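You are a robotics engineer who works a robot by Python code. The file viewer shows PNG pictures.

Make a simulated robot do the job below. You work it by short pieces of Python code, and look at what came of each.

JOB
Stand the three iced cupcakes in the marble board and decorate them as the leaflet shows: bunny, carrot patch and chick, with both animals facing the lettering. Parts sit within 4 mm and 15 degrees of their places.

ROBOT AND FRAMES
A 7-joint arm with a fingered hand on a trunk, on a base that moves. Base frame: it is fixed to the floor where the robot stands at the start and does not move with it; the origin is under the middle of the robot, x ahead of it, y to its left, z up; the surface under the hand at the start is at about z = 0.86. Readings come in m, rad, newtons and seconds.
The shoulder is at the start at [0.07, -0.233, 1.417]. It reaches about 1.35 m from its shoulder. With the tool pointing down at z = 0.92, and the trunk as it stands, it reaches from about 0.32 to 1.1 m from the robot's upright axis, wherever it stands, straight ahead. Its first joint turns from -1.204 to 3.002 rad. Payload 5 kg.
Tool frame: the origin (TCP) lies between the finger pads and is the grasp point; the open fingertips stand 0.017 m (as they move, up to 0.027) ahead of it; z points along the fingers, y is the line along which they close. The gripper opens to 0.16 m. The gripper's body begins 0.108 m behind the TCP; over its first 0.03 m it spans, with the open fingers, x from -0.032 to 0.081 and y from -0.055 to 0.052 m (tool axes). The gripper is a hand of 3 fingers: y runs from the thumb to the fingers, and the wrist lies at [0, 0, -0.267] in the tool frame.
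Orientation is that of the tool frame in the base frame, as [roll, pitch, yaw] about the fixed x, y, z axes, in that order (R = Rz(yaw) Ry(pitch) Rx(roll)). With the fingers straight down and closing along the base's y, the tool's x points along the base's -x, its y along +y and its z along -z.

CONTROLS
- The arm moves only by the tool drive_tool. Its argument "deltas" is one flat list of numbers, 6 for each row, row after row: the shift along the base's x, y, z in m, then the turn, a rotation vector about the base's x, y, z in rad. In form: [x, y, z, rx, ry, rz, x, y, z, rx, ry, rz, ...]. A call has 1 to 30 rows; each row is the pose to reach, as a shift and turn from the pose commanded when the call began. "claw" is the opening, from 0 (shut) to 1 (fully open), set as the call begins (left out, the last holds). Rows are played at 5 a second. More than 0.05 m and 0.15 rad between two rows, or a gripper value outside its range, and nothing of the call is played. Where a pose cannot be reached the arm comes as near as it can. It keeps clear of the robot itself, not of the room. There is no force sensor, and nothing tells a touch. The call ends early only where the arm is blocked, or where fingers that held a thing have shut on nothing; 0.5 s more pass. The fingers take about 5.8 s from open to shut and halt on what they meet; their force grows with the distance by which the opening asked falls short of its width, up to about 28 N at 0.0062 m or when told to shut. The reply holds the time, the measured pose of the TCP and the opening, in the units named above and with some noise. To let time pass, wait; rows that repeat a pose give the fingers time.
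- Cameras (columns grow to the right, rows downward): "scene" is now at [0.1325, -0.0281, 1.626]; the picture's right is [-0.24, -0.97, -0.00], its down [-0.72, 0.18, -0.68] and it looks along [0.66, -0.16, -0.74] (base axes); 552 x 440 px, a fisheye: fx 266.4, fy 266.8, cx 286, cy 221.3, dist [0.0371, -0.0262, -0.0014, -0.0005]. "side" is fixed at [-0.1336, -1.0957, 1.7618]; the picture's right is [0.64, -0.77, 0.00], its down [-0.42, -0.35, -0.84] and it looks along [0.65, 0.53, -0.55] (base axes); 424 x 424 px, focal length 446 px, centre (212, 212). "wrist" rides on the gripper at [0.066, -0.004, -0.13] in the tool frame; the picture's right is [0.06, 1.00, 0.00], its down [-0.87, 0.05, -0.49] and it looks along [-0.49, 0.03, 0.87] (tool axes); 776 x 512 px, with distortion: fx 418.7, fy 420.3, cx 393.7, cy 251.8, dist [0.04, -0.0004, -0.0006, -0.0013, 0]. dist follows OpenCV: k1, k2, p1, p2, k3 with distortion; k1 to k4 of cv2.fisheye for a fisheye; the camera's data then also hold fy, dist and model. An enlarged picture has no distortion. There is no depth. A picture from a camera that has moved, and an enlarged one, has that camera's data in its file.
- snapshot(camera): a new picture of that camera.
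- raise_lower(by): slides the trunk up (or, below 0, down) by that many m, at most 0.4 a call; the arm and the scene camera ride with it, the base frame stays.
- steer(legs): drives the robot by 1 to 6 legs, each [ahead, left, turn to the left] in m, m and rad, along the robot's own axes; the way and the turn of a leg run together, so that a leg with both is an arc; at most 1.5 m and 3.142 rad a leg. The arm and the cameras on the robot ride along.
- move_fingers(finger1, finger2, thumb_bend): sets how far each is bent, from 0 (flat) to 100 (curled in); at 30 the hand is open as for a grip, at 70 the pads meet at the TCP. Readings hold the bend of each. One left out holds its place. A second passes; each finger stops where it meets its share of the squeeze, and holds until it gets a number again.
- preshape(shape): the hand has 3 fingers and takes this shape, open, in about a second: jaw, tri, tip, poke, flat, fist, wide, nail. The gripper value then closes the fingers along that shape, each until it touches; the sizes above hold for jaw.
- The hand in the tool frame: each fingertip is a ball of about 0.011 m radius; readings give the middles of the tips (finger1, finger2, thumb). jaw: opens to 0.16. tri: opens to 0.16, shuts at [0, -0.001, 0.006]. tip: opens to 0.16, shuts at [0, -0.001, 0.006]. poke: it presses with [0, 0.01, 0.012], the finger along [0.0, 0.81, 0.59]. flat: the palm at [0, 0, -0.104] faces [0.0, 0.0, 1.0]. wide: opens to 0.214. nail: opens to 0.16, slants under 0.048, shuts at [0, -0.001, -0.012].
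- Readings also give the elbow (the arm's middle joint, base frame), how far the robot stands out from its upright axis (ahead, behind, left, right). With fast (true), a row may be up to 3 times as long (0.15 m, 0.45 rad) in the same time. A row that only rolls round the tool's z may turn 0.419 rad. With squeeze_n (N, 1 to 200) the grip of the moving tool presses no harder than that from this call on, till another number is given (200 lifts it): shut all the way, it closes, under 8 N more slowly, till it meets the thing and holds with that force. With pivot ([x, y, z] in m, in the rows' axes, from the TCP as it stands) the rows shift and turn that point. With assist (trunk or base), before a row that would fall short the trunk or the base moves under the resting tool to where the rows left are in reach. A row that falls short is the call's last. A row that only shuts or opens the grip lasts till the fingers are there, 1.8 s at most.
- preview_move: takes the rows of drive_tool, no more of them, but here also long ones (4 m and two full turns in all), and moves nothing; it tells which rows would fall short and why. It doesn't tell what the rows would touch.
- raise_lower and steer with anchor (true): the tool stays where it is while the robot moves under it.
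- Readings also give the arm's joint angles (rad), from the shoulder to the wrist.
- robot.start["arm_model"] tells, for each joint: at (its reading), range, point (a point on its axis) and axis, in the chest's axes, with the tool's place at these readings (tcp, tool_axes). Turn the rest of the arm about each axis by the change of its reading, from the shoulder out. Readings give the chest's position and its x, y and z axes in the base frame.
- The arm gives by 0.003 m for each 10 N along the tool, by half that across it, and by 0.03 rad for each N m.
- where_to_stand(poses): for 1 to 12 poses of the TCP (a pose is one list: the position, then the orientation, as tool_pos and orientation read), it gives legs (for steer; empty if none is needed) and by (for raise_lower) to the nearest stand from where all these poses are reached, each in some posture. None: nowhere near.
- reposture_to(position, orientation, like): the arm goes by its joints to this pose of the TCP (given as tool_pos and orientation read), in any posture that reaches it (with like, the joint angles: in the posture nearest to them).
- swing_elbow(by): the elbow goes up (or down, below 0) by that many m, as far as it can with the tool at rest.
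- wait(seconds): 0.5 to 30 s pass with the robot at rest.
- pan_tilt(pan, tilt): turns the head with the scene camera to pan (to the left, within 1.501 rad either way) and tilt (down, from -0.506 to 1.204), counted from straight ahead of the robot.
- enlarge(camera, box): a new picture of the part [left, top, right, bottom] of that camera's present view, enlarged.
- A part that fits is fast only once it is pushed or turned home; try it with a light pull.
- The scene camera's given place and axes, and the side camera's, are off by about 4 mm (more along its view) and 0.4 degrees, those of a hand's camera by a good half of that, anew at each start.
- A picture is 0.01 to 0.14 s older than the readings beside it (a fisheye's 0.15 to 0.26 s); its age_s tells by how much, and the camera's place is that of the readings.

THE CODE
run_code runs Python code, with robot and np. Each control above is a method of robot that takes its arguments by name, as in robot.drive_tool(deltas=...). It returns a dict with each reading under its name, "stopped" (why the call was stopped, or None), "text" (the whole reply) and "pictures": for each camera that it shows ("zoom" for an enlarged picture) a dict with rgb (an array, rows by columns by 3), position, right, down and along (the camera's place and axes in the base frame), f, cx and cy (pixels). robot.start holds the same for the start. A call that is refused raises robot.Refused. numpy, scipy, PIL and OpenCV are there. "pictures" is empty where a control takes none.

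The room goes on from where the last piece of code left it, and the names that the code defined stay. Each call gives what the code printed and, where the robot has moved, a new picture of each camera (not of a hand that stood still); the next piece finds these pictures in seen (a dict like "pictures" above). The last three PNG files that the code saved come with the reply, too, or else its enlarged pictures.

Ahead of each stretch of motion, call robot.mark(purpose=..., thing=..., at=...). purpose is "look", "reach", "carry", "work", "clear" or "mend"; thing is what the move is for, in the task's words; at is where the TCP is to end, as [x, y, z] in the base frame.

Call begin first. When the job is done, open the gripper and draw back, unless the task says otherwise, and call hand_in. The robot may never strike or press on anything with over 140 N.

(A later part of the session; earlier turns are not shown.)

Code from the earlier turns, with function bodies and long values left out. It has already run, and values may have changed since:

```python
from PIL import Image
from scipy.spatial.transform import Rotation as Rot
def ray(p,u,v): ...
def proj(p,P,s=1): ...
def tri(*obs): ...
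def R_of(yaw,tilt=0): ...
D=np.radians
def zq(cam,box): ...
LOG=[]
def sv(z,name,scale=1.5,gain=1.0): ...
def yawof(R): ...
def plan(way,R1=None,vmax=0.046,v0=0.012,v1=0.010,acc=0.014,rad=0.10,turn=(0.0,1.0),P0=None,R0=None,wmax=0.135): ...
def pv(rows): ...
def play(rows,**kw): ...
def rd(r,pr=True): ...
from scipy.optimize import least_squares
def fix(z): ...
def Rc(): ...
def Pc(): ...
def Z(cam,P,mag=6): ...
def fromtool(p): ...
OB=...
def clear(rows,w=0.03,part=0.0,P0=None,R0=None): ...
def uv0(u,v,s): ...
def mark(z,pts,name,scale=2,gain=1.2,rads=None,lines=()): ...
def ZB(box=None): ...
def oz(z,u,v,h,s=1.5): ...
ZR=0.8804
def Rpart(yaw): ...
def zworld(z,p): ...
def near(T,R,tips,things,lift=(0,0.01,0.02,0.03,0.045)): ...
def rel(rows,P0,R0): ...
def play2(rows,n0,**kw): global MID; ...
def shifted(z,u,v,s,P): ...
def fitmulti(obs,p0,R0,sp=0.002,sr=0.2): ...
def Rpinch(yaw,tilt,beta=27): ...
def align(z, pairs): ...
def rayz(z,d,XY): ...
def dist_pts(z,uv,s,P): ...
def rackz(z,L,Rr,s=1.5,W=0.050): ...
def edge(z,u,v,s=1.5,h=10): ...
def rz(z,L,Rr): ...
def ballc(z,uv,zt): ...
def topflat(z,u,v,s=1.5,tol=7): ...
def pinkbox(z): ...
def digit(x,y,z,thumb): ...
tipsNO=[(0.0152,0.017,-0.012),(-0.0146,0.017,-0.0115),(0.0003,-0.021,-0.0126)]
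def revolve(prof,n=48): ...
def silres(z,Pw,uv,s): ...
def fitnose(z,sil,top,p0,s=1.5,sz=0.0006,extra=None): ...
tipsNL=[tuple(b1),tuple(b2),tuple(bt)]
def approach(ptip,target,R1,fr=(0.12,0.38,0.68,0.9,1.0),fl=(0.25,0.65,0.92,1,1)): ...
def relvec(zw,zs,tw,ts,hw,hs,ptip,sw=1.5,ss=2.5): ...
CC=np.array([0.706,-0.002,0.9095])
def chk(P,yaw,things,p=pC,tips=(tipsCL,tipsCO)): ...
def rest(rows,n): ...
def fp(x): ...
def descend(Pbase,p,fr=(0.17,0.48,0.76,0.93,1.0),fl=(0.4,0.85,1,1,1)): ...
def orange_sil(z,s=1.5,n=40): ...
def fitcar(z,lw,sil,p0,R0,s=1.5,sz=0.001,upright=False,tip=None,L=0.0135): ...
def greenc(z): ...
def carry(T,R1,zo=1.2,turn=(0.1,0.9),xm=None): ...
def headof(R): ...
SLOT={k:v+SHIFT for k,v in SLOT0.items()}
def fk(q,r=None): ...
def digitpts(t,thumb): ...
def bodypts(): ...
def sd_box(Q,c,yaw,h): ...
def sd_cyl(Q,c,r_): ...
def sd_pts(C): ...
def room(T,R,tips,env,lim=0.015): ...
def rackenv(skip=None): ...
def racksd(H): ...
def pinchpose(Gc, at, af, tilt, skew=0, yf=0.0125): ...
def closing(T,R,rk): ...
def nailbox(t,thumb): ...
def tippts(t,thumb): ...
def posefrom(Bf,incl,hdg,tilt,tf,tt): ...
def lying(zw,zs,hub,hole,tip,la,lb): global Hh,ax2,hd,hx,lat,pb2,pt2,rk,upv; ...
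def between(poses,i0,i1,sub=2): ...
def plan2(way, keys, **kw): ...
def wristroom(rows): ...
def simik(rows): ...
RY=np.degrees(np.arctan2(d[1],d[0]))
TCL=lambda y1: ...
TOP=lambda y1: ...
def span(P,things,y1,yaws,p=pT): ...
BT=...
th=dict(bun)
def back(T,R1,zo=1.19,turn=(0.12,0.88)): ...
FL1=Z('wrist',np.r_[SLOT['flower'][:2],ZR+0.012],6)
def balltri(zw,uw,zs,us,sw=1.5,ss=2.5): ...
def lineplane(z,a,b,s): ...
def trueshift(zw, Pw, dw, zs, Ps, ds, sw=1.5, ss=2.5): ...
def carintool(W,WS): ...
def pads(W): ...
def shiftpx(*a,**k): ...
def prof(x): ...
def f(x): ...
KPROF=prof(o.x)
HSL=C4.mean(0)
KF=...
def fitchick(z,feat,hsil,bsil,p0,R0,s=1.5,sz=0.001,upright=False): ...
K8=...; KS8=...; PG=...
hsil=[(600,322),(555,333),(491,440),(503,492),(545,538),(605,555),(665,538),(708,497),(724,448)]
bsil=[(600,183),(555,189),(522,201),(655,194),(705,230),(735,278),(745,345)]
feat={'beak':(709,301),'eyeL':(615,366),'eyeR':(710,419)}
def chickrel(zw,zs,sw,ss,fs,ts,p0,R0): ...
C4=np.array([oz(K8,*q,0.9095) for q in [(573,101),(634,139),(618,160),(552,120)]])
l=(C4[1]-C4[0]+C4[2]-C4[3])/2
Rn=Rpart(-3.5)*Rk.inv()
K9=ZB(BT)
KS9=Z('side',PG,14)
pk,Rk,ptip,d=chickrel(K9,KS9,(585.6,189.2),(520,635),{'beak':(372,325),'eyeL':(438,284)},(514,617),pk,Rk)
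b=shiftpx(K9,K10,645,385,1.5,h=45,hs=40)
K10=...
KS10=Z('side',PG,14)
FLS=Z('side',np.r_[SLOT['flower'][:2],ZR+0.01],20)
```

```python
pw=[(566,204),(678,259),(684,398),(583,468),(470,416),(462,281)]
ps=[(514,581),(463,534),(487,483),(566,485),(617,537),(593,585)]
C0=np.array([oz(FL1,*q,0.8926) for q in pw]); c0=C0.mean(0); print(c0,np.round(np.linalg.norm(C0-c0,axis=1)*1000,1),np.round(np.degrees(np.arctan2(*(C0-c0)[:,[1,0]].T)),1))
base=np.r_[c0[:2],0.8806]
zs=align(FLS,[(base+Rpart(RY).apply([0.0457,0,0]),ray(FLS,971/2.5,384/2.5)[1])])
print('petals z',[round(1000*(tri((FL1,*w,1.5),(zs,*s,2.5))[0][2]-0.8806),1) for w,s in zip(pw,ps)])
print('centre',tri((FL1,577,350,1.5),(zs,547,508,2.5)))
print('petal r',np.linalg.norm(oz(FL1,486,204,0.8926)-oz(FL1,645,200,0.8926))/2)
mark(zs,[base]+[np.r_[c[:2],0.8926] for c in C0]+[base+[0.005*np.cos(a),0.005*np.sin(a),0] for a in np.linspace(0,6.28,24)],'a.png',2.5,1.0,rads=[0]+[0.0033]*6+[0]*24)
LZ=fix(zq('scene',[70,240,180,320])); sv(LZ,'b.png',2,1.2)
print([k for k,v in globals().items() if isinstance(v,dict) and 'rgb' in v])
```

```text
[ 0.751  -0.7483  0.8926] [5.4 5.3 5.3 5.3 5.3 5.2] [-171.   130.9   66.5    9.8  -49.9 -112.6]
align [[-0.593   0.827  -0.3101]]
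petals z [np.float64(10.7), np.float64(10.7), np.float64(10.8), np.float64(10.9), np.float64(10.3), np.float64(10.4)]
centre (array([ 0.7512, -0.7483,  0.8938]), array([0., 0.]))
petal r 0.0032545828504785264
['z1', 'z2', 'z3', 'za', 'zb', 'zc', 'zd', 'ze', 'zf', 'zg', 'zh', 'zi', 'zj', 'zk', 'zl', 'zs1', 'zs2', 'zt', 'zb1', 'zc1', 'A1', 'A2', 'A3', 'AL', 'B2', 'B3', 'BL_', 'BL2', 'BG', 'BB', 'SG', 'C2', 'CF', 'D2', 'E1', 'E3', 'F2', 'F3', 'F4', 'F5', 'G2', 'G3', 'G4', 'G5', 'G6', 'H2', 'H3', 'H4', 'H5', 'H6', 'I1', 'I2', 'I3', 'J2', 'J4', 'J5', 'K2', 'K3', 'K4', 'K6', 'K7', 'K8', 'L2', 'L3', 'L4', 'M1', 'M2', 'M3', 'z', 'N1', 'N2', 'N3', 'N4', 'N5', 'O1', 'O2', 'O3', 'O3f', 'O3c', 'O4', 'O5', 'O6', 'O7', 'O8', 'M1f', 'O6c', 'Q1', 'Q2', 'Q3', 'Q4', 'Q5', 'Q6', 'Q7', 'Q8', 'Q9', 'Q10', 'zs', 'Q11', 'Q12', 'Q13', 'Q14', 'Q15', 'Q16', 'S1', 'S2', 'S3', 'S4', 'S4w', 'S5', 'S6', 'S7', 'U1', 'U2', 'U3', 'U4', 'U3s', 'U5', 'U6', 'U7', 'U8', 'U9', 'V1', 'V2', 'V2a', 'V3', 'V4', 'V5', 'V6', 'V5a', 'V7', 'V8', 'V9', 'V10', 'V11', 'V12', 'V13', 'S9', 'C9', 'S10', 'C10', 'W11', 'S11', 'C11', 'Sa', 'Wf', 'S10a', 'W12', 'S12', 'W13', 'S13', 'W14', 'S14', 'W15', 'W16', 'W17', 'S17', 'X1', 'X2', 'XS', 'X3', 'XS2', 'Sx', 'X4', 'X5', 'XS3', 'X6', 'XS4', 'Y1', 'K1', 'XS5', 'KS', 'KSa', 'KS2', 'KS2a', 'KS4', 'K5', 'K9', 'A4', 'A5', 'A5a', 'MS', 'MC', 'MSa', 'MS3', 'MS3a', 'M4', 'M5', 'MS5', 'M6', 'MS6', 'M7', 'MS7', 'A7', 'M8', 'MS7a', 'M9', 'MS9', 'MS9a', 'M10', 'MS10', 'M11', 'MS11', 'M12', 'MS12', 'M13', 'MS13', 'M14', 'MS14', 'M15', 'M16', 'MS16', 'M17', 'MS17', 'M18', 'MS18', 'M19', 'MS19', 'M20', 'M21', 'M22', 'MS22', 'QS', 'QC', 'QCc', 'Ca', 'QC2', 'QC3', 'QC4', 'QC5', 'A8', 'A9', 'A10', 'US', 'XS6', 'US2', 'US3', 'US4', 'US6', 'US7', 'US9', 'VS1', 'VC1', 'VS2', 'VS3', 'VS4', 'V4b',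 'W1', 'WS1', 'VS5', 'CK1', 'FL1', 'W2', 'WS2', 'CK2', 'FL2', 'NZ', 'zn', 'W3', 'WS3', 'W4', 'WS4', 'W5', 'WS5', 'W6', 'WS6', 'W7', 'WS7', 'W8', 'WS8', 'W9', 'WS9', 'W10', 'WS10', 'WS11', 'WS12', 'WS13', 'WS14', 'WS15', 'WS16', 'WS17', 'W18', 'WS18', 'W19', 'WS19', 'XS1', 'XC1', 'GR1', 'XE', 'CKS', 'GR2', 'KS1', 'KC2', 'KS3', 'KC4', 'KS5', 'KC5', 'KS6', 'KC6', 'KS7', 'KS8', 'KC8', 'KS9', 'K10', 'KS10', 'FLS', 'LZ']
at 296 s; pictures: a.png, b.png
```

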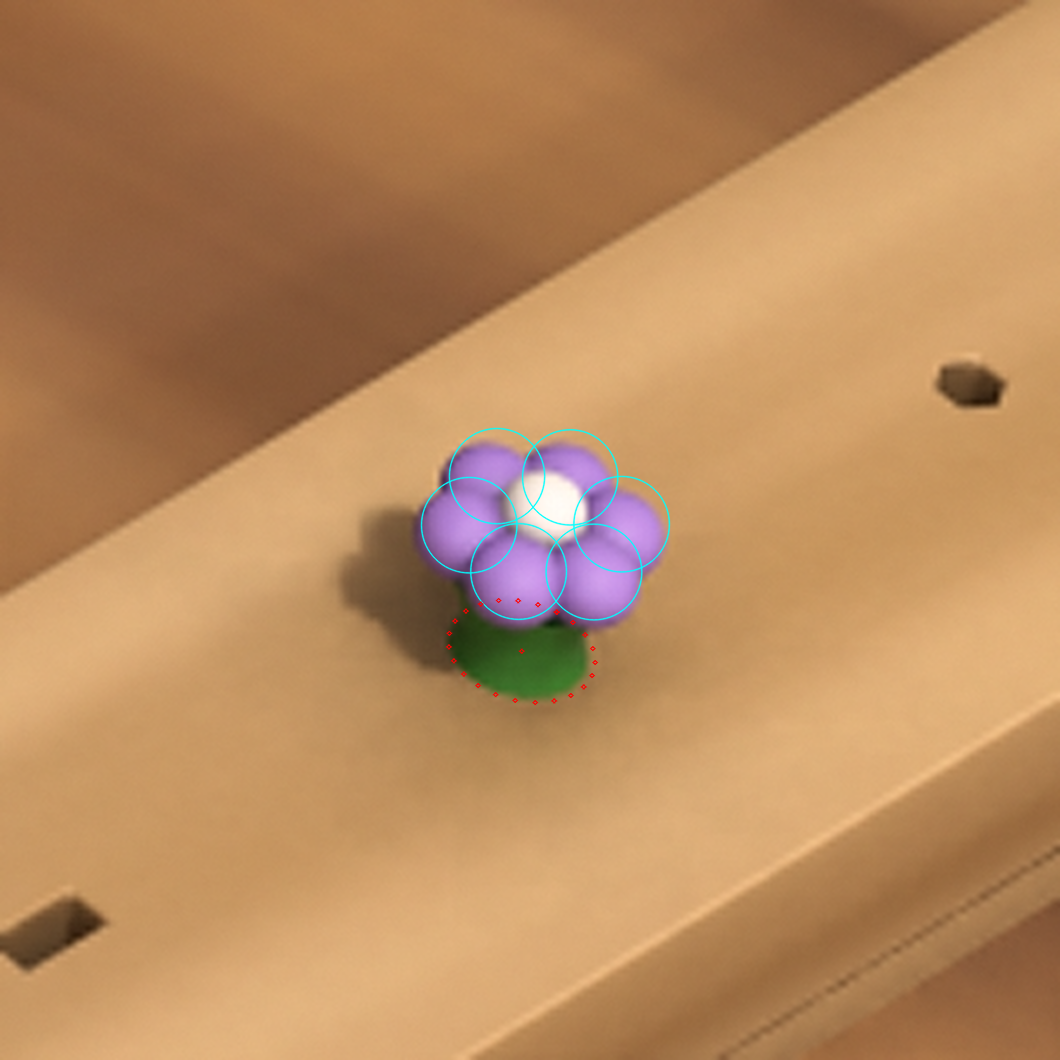

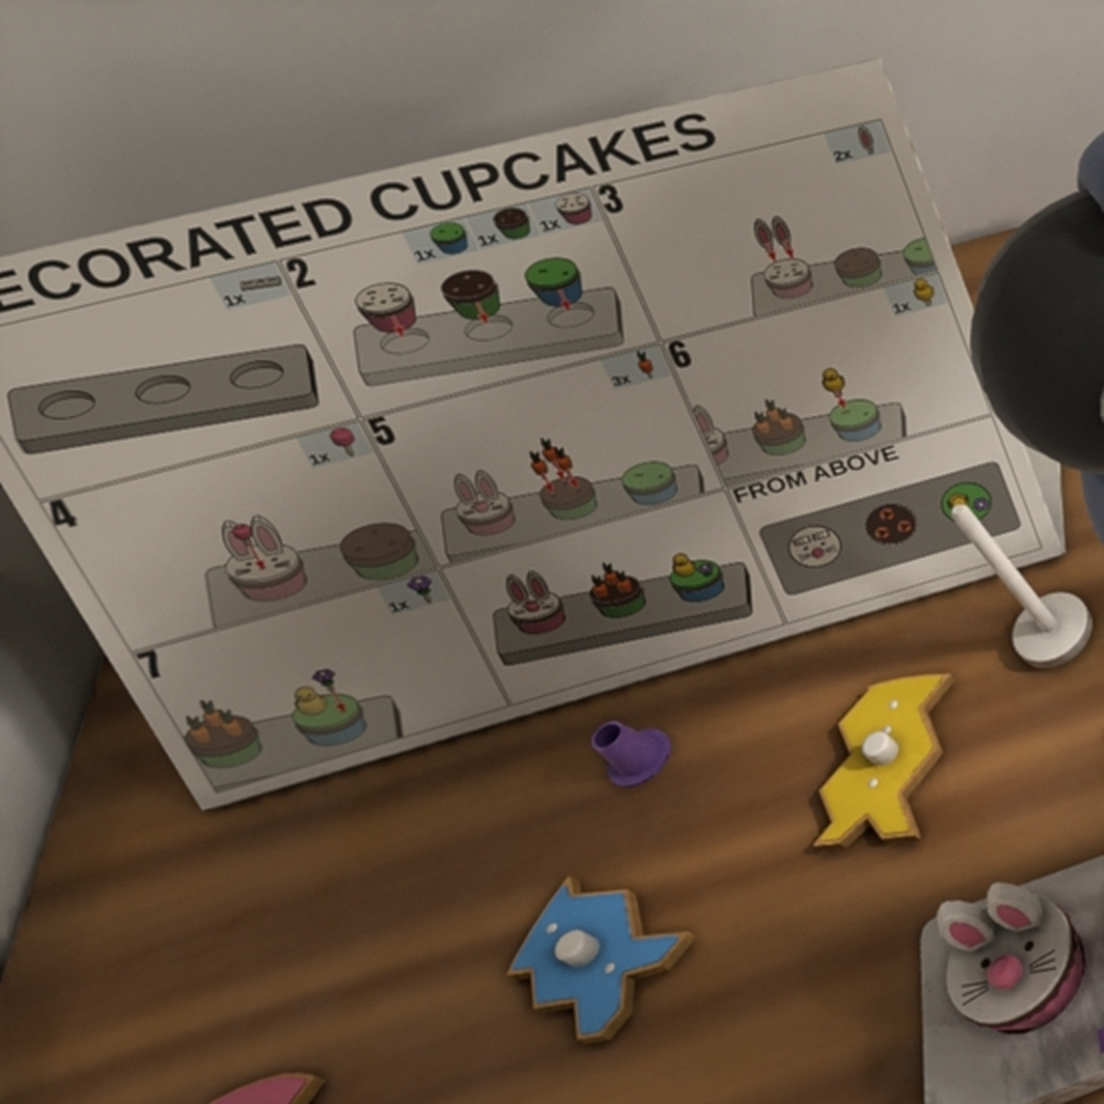

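```python
ims=[]
for n in ['S9','S10','S11','S12','S13','S14','S17','XS','Sx']:
    z=globals()[n]; im=Image.fromarray(np.asarray(z['rgb']).astype(np.uint8)).resize((530,530),Image.LANCZOS); ims.append(im)
    print(n,z['rd']['t'] if 'rd' in z else None,z['rd']['shape'] if 'rd' in z else None,z['rd']['fingertips'] if 'rd' in z else None,z['rd']['grip_width'] if 'rd' in z else None,np.round(z.get('P',[0]),4),round(yawof(z['R'])) if 'R' in z else None)
G=Image.new('RGB',(1590,1590))
for i,im in enumerate(ims): G.paste(im,(530*(i%3),530*(i//3)))
G.save('a.png'); print(tipsNL,tipsNO)
for l in LOG:
    if l['shape']=='nail' or 'nail' in str(l['shape']): print(l['t'],l['fingertips'],l['bend'],l['grip_width'],np.round(l['tool_pos'],4))
```

```text
S9 133.3 fingers [[0.015, 0.0449, 0.0066], [-0.0146, 0.0117, 0.0062], [-0.0002, -0.0111, 0.0057]] 0.0429 [ 0.8944 -0.7861  0.9081] -24
S10 137.3 nail [[0.0163, 0.0198, -0.0123], [-0.015, 0.0209, -0.0126], [0.0005, -0.0228, -0.0128]] 0.0203 [ 0.8949 -0.786   0.9081] -24
S11 137.3 nail [[0.0163, 0.0198, -0.0123], [-0.015, 0.0209, -0.0126], [0.0005, -0.0228, -0.0128]] 0.0203 [ 0.8949 -0.786   0.9081] -24
S12 138.7 nail [[0.0145, 0.0206, -0.0123], [-0.015, 0.0209, -0.0119], [0.0005, -0.0221, -0.0128]] 0.0205 [ 0.8943 -0.7844  0.8815] -24
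S13 139.8 nail [[0.0147, 0.0122, -0.0123], [-0.0152, 0.0131, -0.0115], [-0.0008, -0.0145, -0.0142]] 0.0078 [ 0.8943 -0.7842  0.8811] -24
S14 140.6 nail [[0.0147, 0.0122, -0.0123], [-0.0152, 0.0131, -0.0115], [-0.0008, -0.0145, -0.0142]] 0.0072 [ 0.8944 -0.7851  0.8889] -24
S17 145.1 nail [[0.0151, 0.0112, -0.0123], [-0.0152, 0.0131, -0.0115], [-0.0008, -0.0145, -0.0142]] 0.0057 [ 0.8942 -0.7847  0.8889] -24
XS 152.8 nail [[0.0149, 0.0121, -0.0118], [-0.0147, 0.0129, -0.0118], [-0.0006, -0.0149, -0.0126]] 0.0042 [0.6936 0.0821 0.9446] 17
Sx 152.8 nail [[0.0149, 0.0121, -0.0118], [-0.0147, 0.0129, -0.0118], [-0.0006, -0.0149, -0.0126]] 0.0042 [0.6936 0.0821 0.9446] 17
[(np.float64(0.015686781256022526), np.float64(0.010403017462904993), np.float64(-0.011999999999999983)), (np.float64(-0.014429937560833342), np.float64(0.01158945763873288), np.float64(-0.011300000000000018)), (np.float64(0.0006610831041551773), np.float64(-0.014865065337765292), np.float64(-0.013700000000000004))] [(0.0152, 0.017, -0.012), (-0.0146, 0.017, -0.0115), (0.0003, -0.021, -0.0126)]
134.2 [[0.0156, 0.0864, 0.0068], [-0.0153, 0.0881, 0.0072], [-0.0007, -0.0879, 0.0067]] [32.0, 31.0, 32.0] 0.1586 [ 0.8967 -0.7849  0.9073]
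137.3 [[0.0163, 0.0198, -0.0123], [-0.015, 0.0209, -0.0126], [0.0005, -0.0228, -0.0128]] [71.0, 71.0, 55.0] 0.0203 [ 0.8967 -0.7849  0.9073]
138.7 [[0.0145, 0.0206, -0.0123], [-0.015, 0.0209, -0.0119], [0.0005, -0.0221, -0.0128]] [71.0, 71.0, 56.0] 0.0205 [ 0.8947 -0.7853  0.8808]
139.8 [[0.0147, 0.0122, -0.0123], [-0.0152, 0.0131, -0.0115], [-0.0008, -0.0145, -0.0142]] [74.0, 73.0, 59.0] 0.0078 [ 0.8948 -0.7851  0.8804]
140.6 [[0.0147, 0.0122, -0.0123], [-0.0152, 0.0131, -0.0115], [-0.0008, -0.0145, -0.0142]] [74.0, 73.0, 59.0] 0.0072 [ 0.8957 -0.7857  0.8882]
142.6 [[0.0151, 0.0112, -0.0123], [-0.0152, 0.0131, -0.0115], [-0.0008, -0.0145, -0.0142]] [74.0, 73.0, 59.0] 0.0057 [ 0.8955 -0.7852  0.8882]
145.1 [[0.0151, 0.0112, -0.0123], [-0.0152, 0.0131, -0.0115], [-0.0008, -0.0145, -0.0142]] [74.0, 73.0, 60.0] 0.0057 [ 0.8955 -0.7852  0.8882]
146.5 [[0.0151, 0.0112, -0.0123], [-0.0152, 0.0131, -0.0115], [-0.0008, -0.0145, -0.0142]] [74.0, 73.0, 60.0] 0.0056 [ 0.8939 -0.7825  1.004 ]
152.8 [[0.0149, 0.0121, -0.0118], [-0.0147, 0.0129, -0.0118], [-0.0006, -0.0149, -0.0126]] [74.0, 73.0, 60.0] 0.0042 [0.6941 0.0834 0.9441]
154.1 [[0.0149, 0.0121, -0.0118], [-0.0147, 0.0129, -0.0118], [-0.0006, -0.0149, -0.0126]] [74.0, 73.0, 60.0] 0.0042 [0.6953 0.0833 0.9301]
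155.5 [[0.0149, 0.0121, -0.0118], [-0.0146, 0.013, -0.0119], [-0.0006, -0.0149, -0.0126]] [74.0, 73.0, 60.0] 0.0043 [0.6965 0.0833 0.9137]
157.4 [[0.015, 0.0217, -0.0123], [-0.0154, 0.0248, -0.0118], [0.0005, -0.0242, -0.0125]] [70.0, 68.0, 55.0] 0.0249 [0.6975 0.0828 0.9143]
163.9 [[0.015, 0.0217, -0.0123], [-0.015, 0.0218, -0.0123], [0.0005, -0.0242, -0.0125]] [70.0, 70.0, 55.0] 0.0236 [ 0.6701 -0.7338  0.9044]
166.1 [[0.015, 0.0217, -0.0123], [-0.015, 0.0218, -0.0123], [0.0005, -0.0242, -0.0125]] [70.0, 70.0, 55.0] 0.0236 [ 0.6713 -0.7321  0.884 ]
167.4 [[0.0145, 0.0117, -0.0124], [-0.0148, 0.0124, -0.0117], [0.0001, -0.016, -0.0136]] [74.0, 73.0, 59.0] 0.0083 [ 0.6714 -0.7317  0.8835]
168.3 [[0.0147, 0.0111, -0.0122], [-0.0148, 0.0124, -0.0117], [-0.0007, -0.0163, -0.0133]] [74.0, 73.0, 59.0] 0.0066 [ 0.6717 -0.7322  0.8912]
169.3 [[0.0151, 0.0176, -0.012], [-0.0148, 0.0186, -0.0121], [-0.0002, -0.0195, -0.0137]] [72.0, 71.0, 57.0] 0.015 [ 0.6705 -0.7319  0.8836]
170.8 [[0.0153, 0.007, -0.012], [-0.0154, 0.0143, -0.012], [-0.0004, -0.0149, -0.014]] [76.0, 73.0, 60.0] 0.0037 [ 0.6706 -0.7319  0.8834]
171.7 [[0.0155, 0.0063, -0.0139], [-0.0155, 0.0144, -0.0106], [-0.0004, -0.0154, -0.0128]] [76.0, 73.0, 60.0] 0.0026 [ 0.6715 -0.7337  0.8926]
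173.5 [[0.0146, 0.0046, -0.0123], [-0.0149, 0.0061, -0.0128], [-0.0001, -0.009, -0.0151]] [76.0, 76.0, 86.0] 0.0 [ 0.7118 -0.7194  1.1456]
at 296 s; pictures: a.png
```

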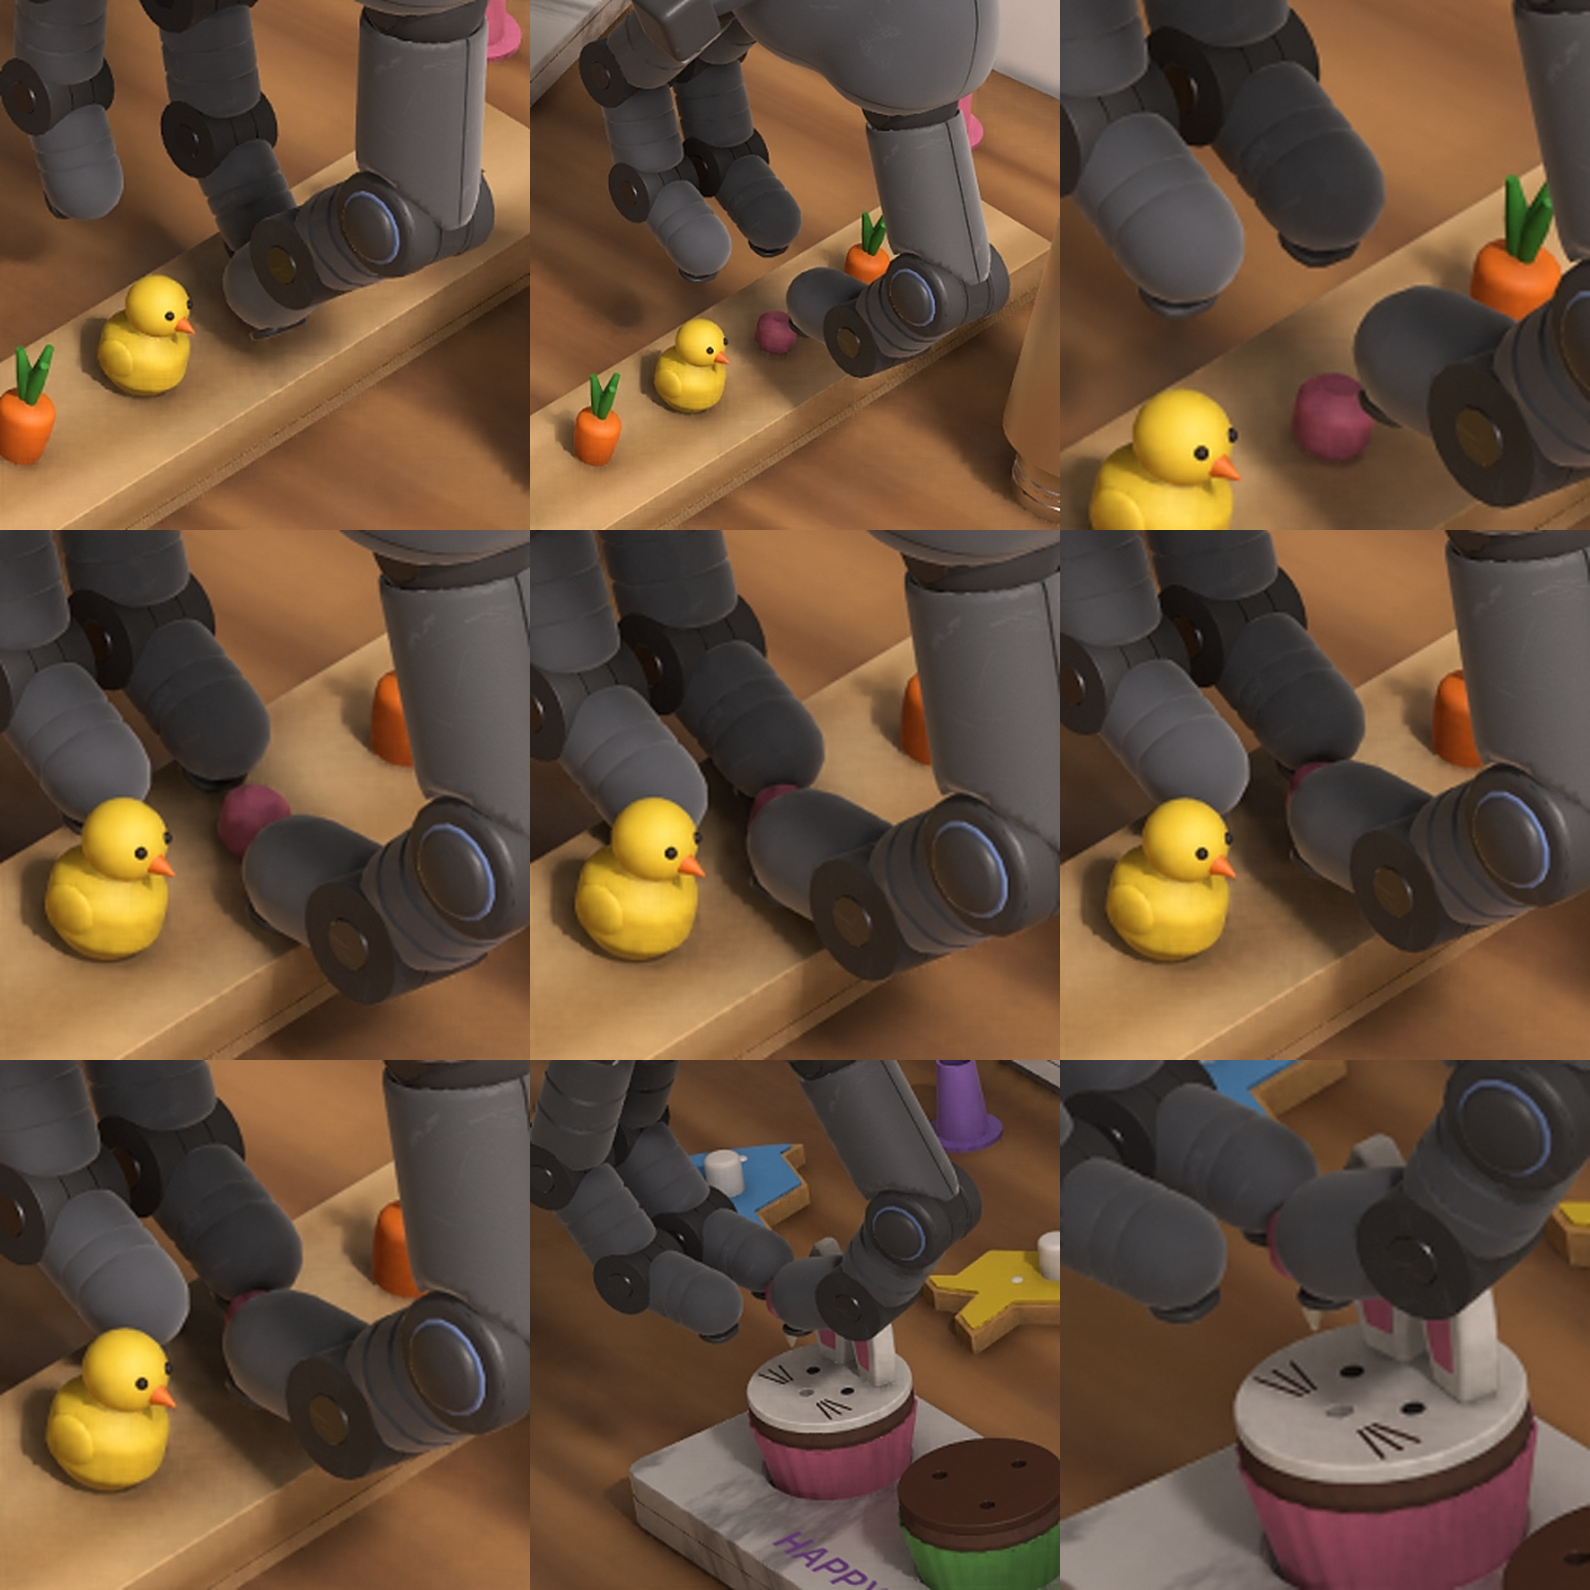

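```python
print(near(Pc(),Rc(),[(0.015,0.05,0.007),(-0.015,0.0215,0.007),(0,-0.024,0.005)],th))
robot.mark(purpose='clear',thing='chick',at=list(map(float,Pc()+[0,0,0.10])))
r=rd(robot.move_fingers(finger2=65,thumb_bend=65)); print(r['fingertips'],r['bend'])
K11=ZB(BT); sv(K11,'a.png',gain=1.3); KS11=Z('side',PG,14); sv(KS11,'b.png',2.5,gain=1.3); KC11=Z('scene',PG+[0,0.03,0],16); sv(KC11,'c.png',2,1.3)
```

```text
{'earR': 92.9, 'earL': 111.1, 'nose': 107.8, 'fr': 8.5, 'fl': 31.9, 'back': 28.7}
stopped None t 297.0 pos [ 0.6936 -0.082   0.941 ] ori [ 3.112  0.009 -2.666] w 0.0585
   q [ 1.553  0.056 -2.098  2.126 -1.091 -0.29   1.316] elbow [ 0.8192 -0.4512  1.4886] base [0.25, -0.0921, -0.206] chest [0.2553, -0.0962, 1.5177]
[[0.0151, 0.0503, 0.0071], [-0.0143, 0.0209, 0.007], [-0.0001, -0.021, 0.0051]] [50.0, 65.0, 65.0]
at 297 s; pictures: scene, wrist, side, a.png, b.png, c.png
```

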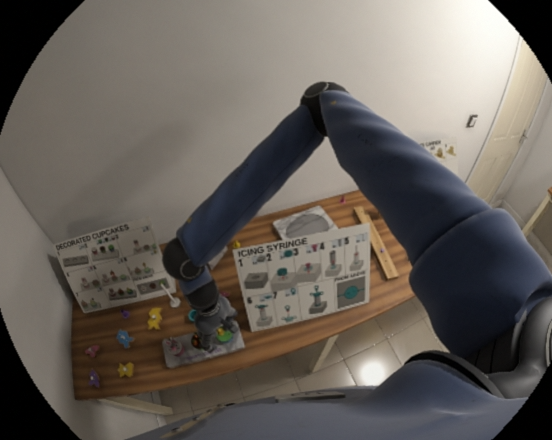

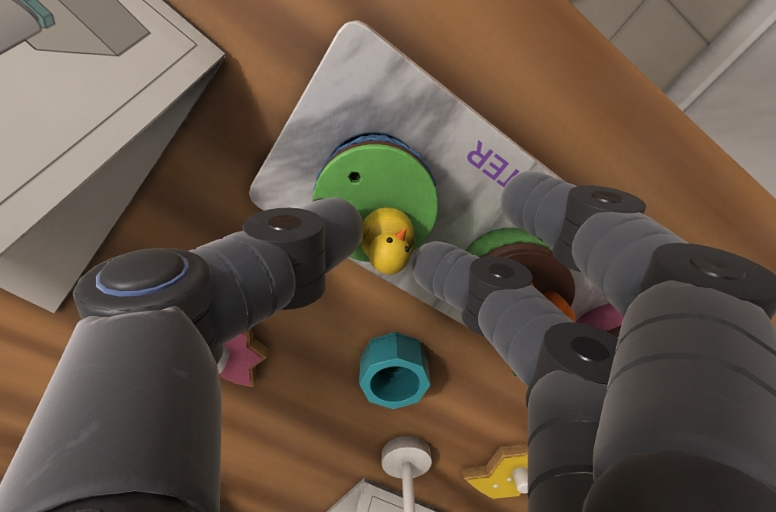

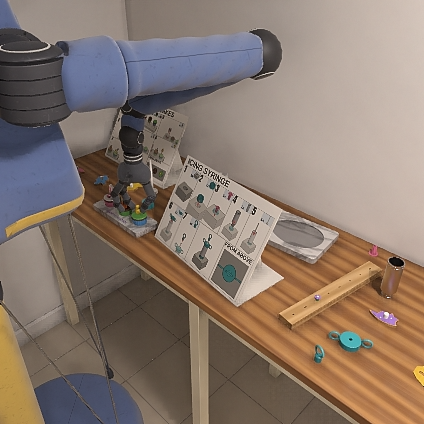

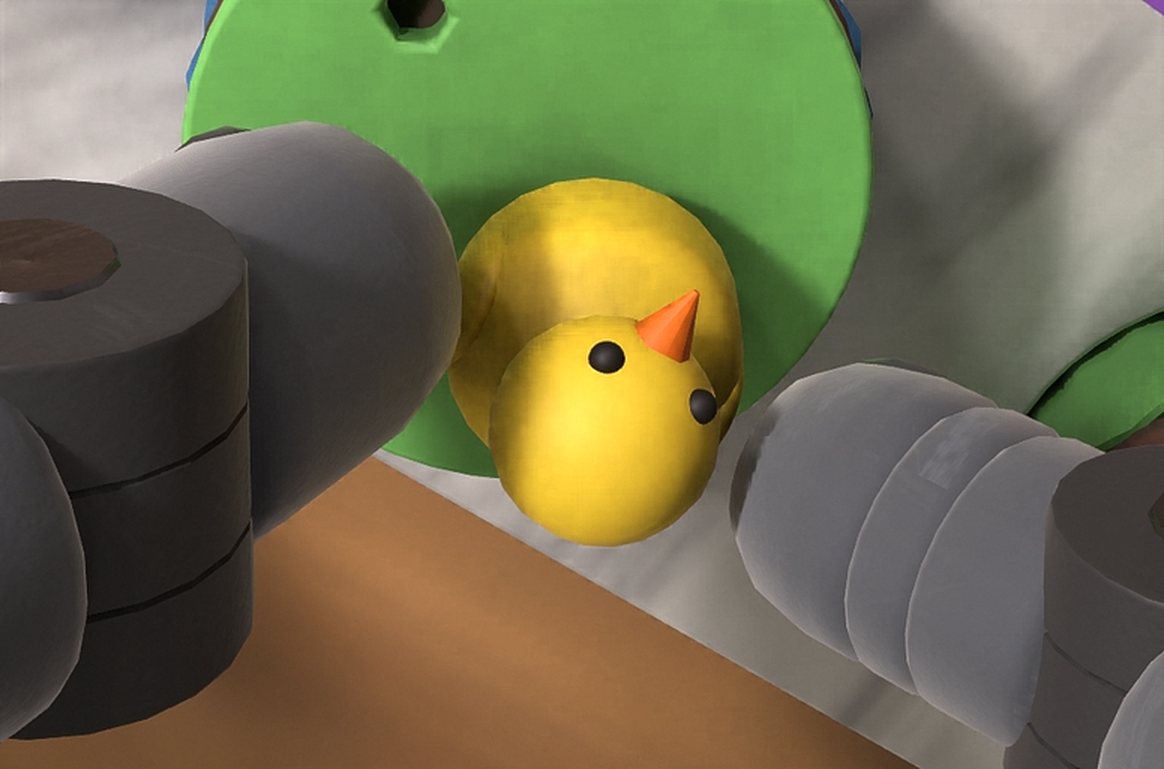

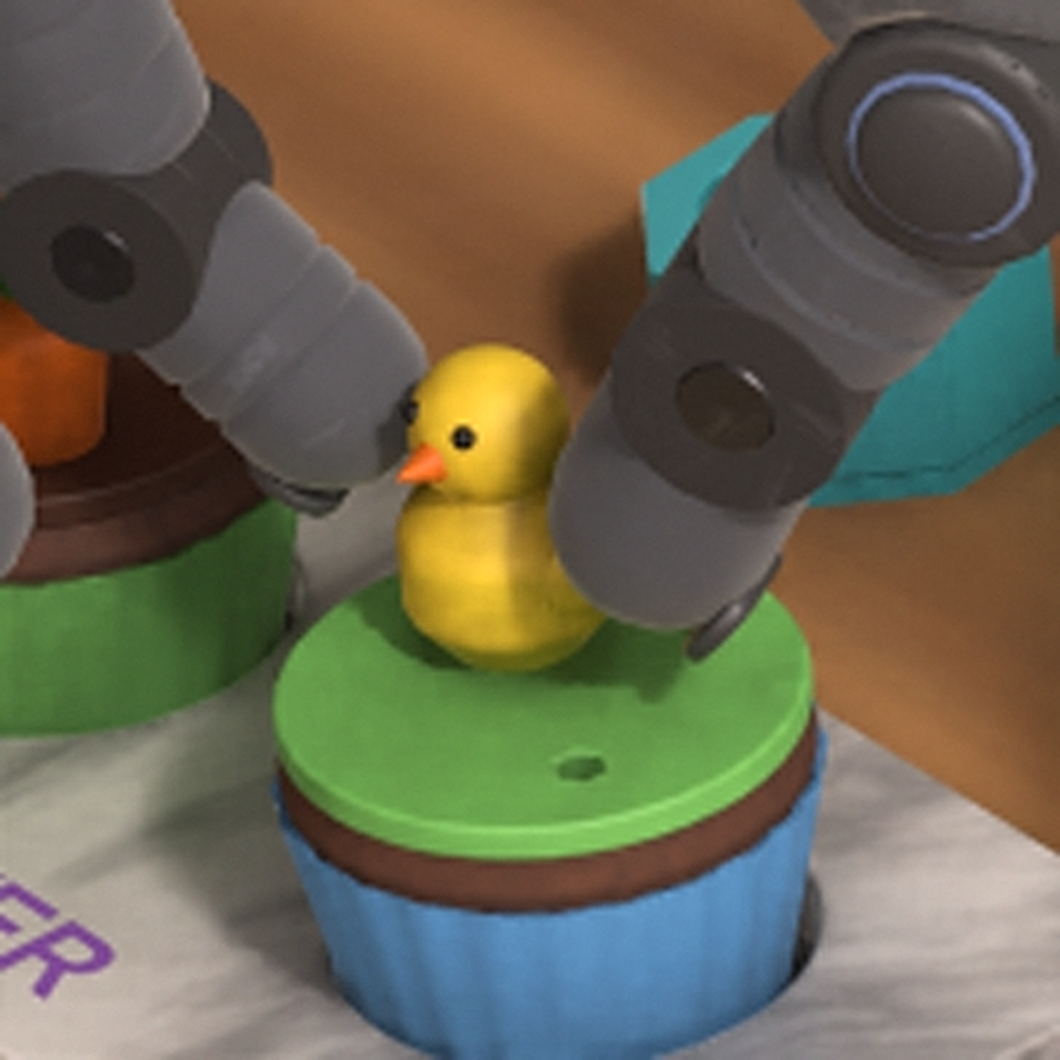

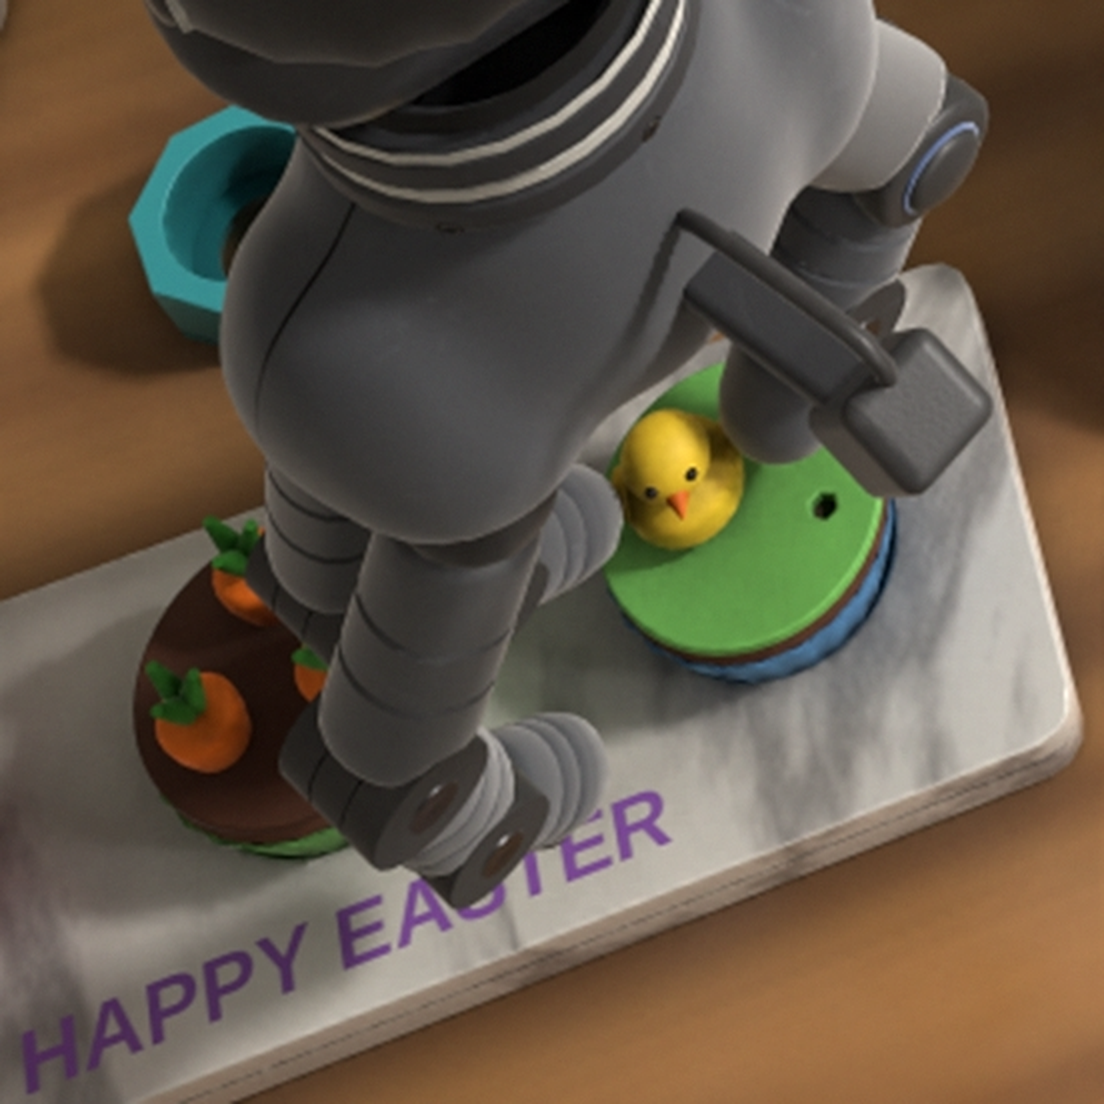

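```python
print(OB['syr'][OB['syr'][:,1].argsort()[-5:]], OB['syr'][OB['syr'][:,2]>1.12].max(0))
P=Pc(); R1=R_of(D(30)); T=np.array([0.712,-0.070,1.10])
rows=np.vstack([[0,0,0.004,0,0,0],plan([P+[0,0,0.07],T],R1,rad=0.05,turn=(0.3,1),v0=0.005,v1=0.012,vmax=0.049,acc=0.017)]); rows[:3,:3]+=Rc().apply([0,0.0006,0]); print(np.round(rows+np.r_[P,0,0,0],3)); t=pv(rows); clear(rows,0.06); clear(np.zeros((1,6)),0.16,0,T,R1)
CKB=np.array([0.7040,-0.0766,0.9100])
sph=lambda c,r:c+r*np.array([[np.cos(a)*np.cos(b),np.sin(a)*np.cos(b),np.sin(b)] for a in np.linspace(0,6.28,24) for b in np.linspace(-1.5,1.5,9)])
chk=np.vstack([revolve([(r,h) for r,h in zip(np.interp(np.arange(0,0.0195,0.001),KPROF[1:5,1],KPROF[1:5,0]),np.arange(0,0.0195,0.001))]),sph(KF['head'],0.008),[KF['beak']],[[0.002,s*0.0125,0.011] for s in (1,-1)]])
th['chick']=Rpart(-3.5).apply(chk)+CKB
HFW=CKB+Rpart(-3.8).apply([-0.0104,-0.0226,0])
tC=[(0.015,0.008,-0.012),(-0.015,0.0135,-0.012),(0,-0.015,-0.013)]; tO=[(0.015,0.021,-0.012),(-0.015,0.021,-0.012),(0,-0.023,-0.013)]
for y in range(75,116,5):
    R=R_of(D(y)); print(y,[min(min(near(HFW+[0,0,h]-R.apply([-0.0075,-0.001,0]),R,t_,th,lift=(0,0.005,0.01,0.02,0.03)).values()) for t_ in (tC,tO)) for h in (0.003,0.008,0.012)])
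clear(np.zeros((1,6)),0.03,0,HFW-R_of(D(95)).apply([-0.0075,0,0]),R_of(D(95)))
```

```text
[[ 0.6997 -0.1698  0.8859]
 [ 0.6963 -0.1691  0.8799]
 [ 0.6929 -0.1684  0.874 ]
 [ 0.6894 -0.1677  0.868 ]
 [ 0.686  -0.167   0.862 ]] [ 0.837 -0.198  1.125]
[[ 0.693 -0.08   0.945  0.     0.     0.   ]
 [ 0.693 -0.08   0.952  0.     0.     0.   ]
 [ 0.693 -0.08   0.976  0.     0.     0.   ]
 [ 0.696 -0.08   1.013 -0.005 -0.002  0.008]
 [ 0.703 -0.076  1.054 -0.019 -0.006  0.03 ]
 [ 0.709 -0.072  1.083 -0.029 -0.008  0.045]
 [ 0.712 -0.07   1.1   -0.032 -0.009  0.05 ]]
7 rows: every row is in reach
clearance {'syr': 0.028, 'cupl': 0.257, 'plunger': 0.199, 'barrel': 0.733}
clearance {'syr': 0.046, 'cupl': 0.312, 'plunger': 0.215, 'barrel': 0.705}
75 [5.4, 5.9, 5.9]
80 [6.7, 7.3, 7.3]
85 [7.2, 8.7, 8.7]
90 [6.1, 8.1, 10.1]
95 [5.0, 7.1, 9.1]
100 [3.8, 6.1, 7.8]
105 [2.6, 5.1, 6.6]
110 [1.4, 3.8, 5.0]
115 [0.2, 2.2, 3.4]
clearance {'syr': 0.045, 'cupl': 0.237, 'plunger': 0.191, 'barrel': 0.701}
at 297 s; pictures: scene, wrist, side
```

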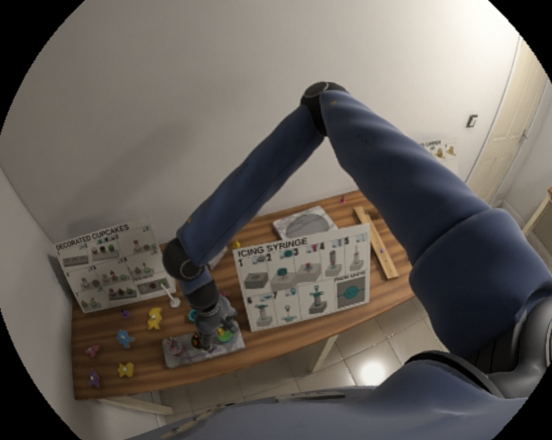

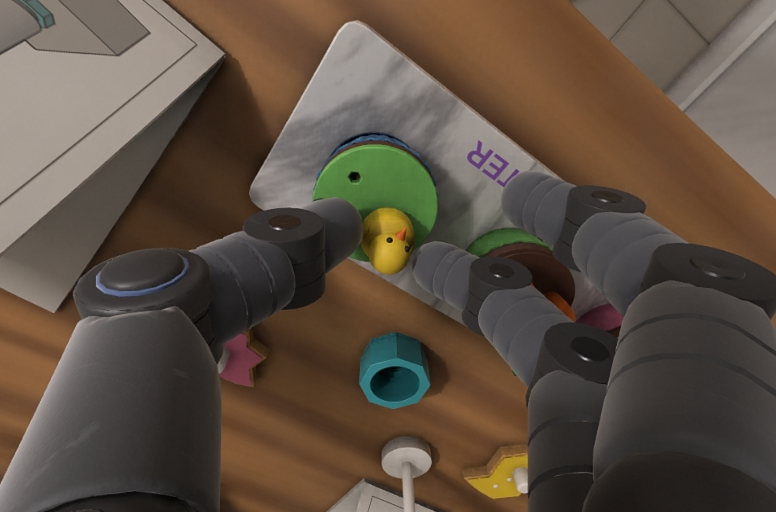

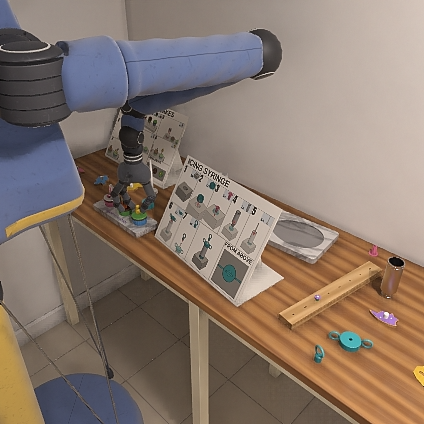

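```python
play(rows)
PF=np.array([0.7510,-0.7497,0.8806]); pF=np.array([-0.0075,-0.001,0.002])
robot.mark(purpose='reach',thing='flower',at=list(map(float,PF-R_of(D(36)).apply(pF))))
r=rd(robot.preshape(shape='nail')); print(r['fingertips'])
FS=Z('side',CC+[0,0,0.015],6); sv(FS,'a.png',2.5,1.2)
```

```text
stopped None t 298.8 pos [ 0.7116 -0.071   1.0989] ori [ 3.137  0.001 -2.614] w 0.0589
   q [ 1.775  0.063 -1.904  2.225 -1.194 -0.03   1.382] elbow [ 0.811  -0.4526  1.6204] base [0.25, -0.0921, -0.206] chest [0.2555, -0.0961, 1.518]
   tips [[0.0151, 0.0503, 0.0071], [-0.0143, 0.0209, 0.007], [0.0005, -0.0214, 0.0049]] bend [50.0, 65.0, 65.0]
stopped None t 299.7 pos [ 0.7117 -0.0707  1.0986] ori [ 3.137  0.001 -2.614] w 0.1598
   q [ 1.775  0.061 -1.906  2.224 -1.194 -0.03   1.382] elbow [ 0.8076 -0.448   1.6205] base [0.25, -0.0921, -0.206] chest [0.2558, -0.096, 1.518]
[[0.0144, 0.0899, 0.0065], [-0.0146, 0.0886, 0.0069], [0.0001, -0.0898, 0.0061]]
at 300 s; pictures: scene, wrist, side, a.png
```

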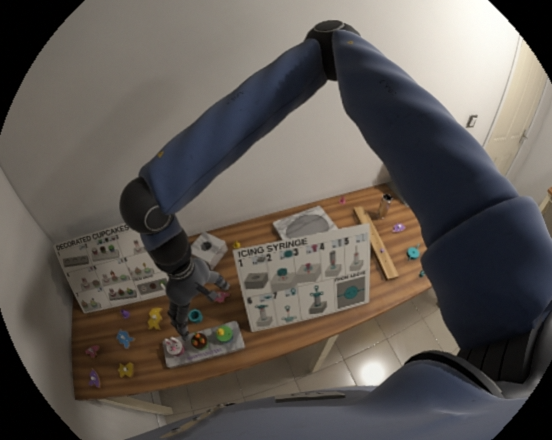

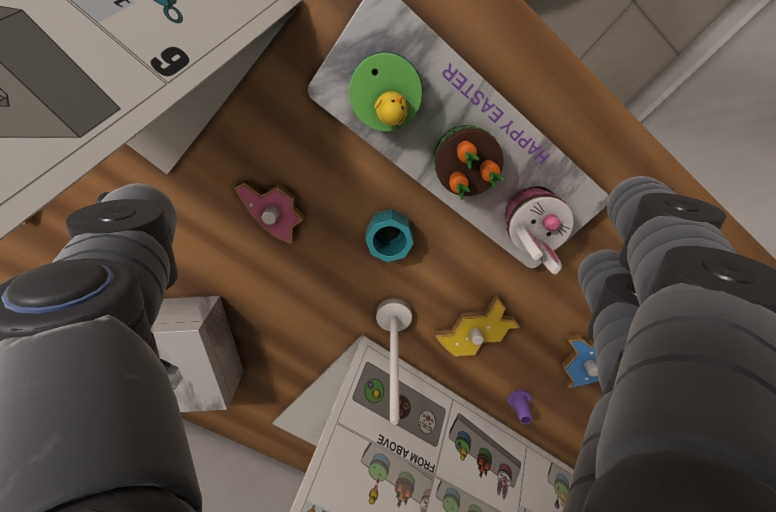

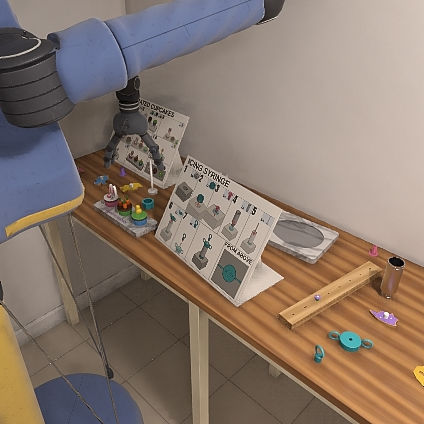

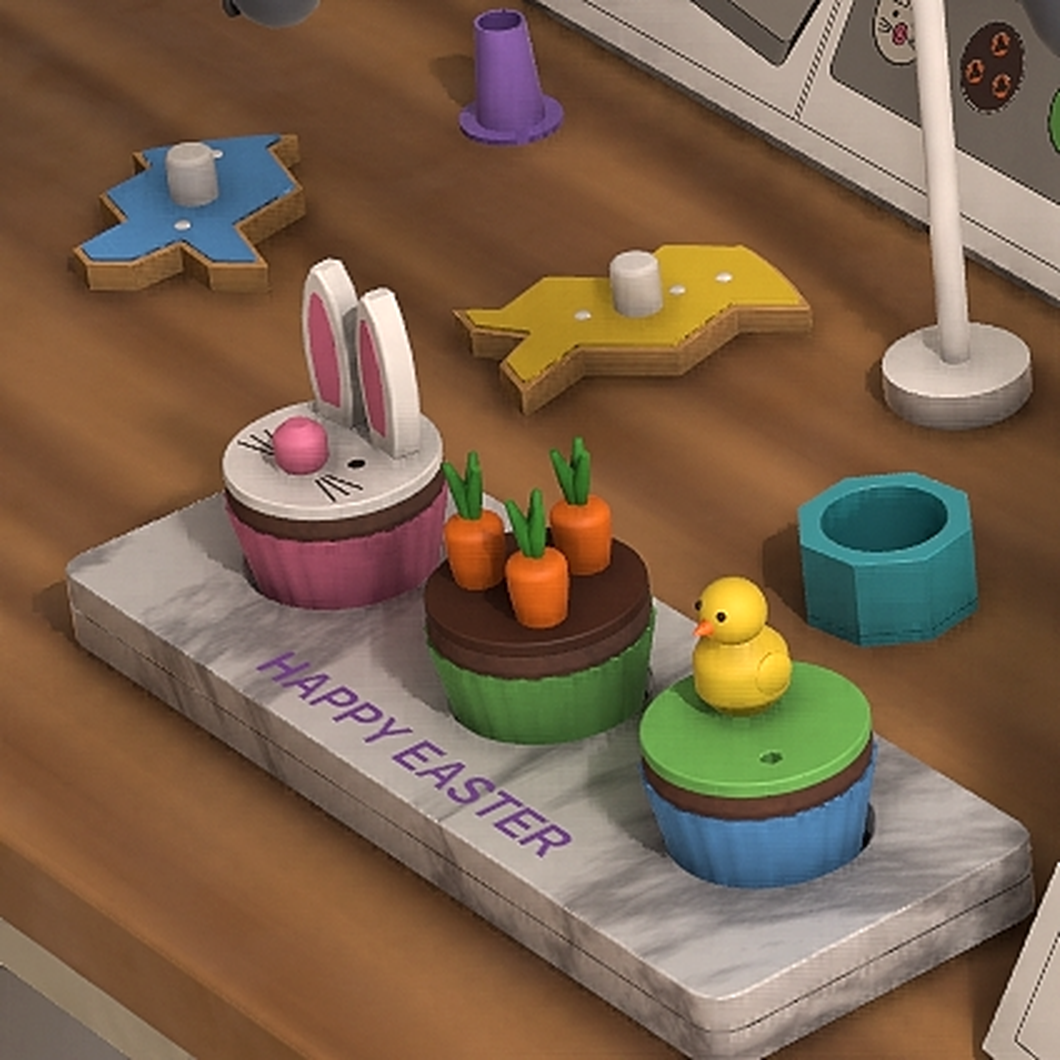

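```python
LW=ZB([335,358,465,444]); im=np.asarray(LW['rgb']).astype(np.uint8)
Image.fromarray(np.clip(im*1.5,0,255).astype(np.uint8)).resize((1552,1026),Image.LANCZOS).save('a.png')
BW=ZB([300,0,620,290]); sv(BW,'b.png',2,1.2)
```

```text
at 300 s; pictures: a.png, b.png
```

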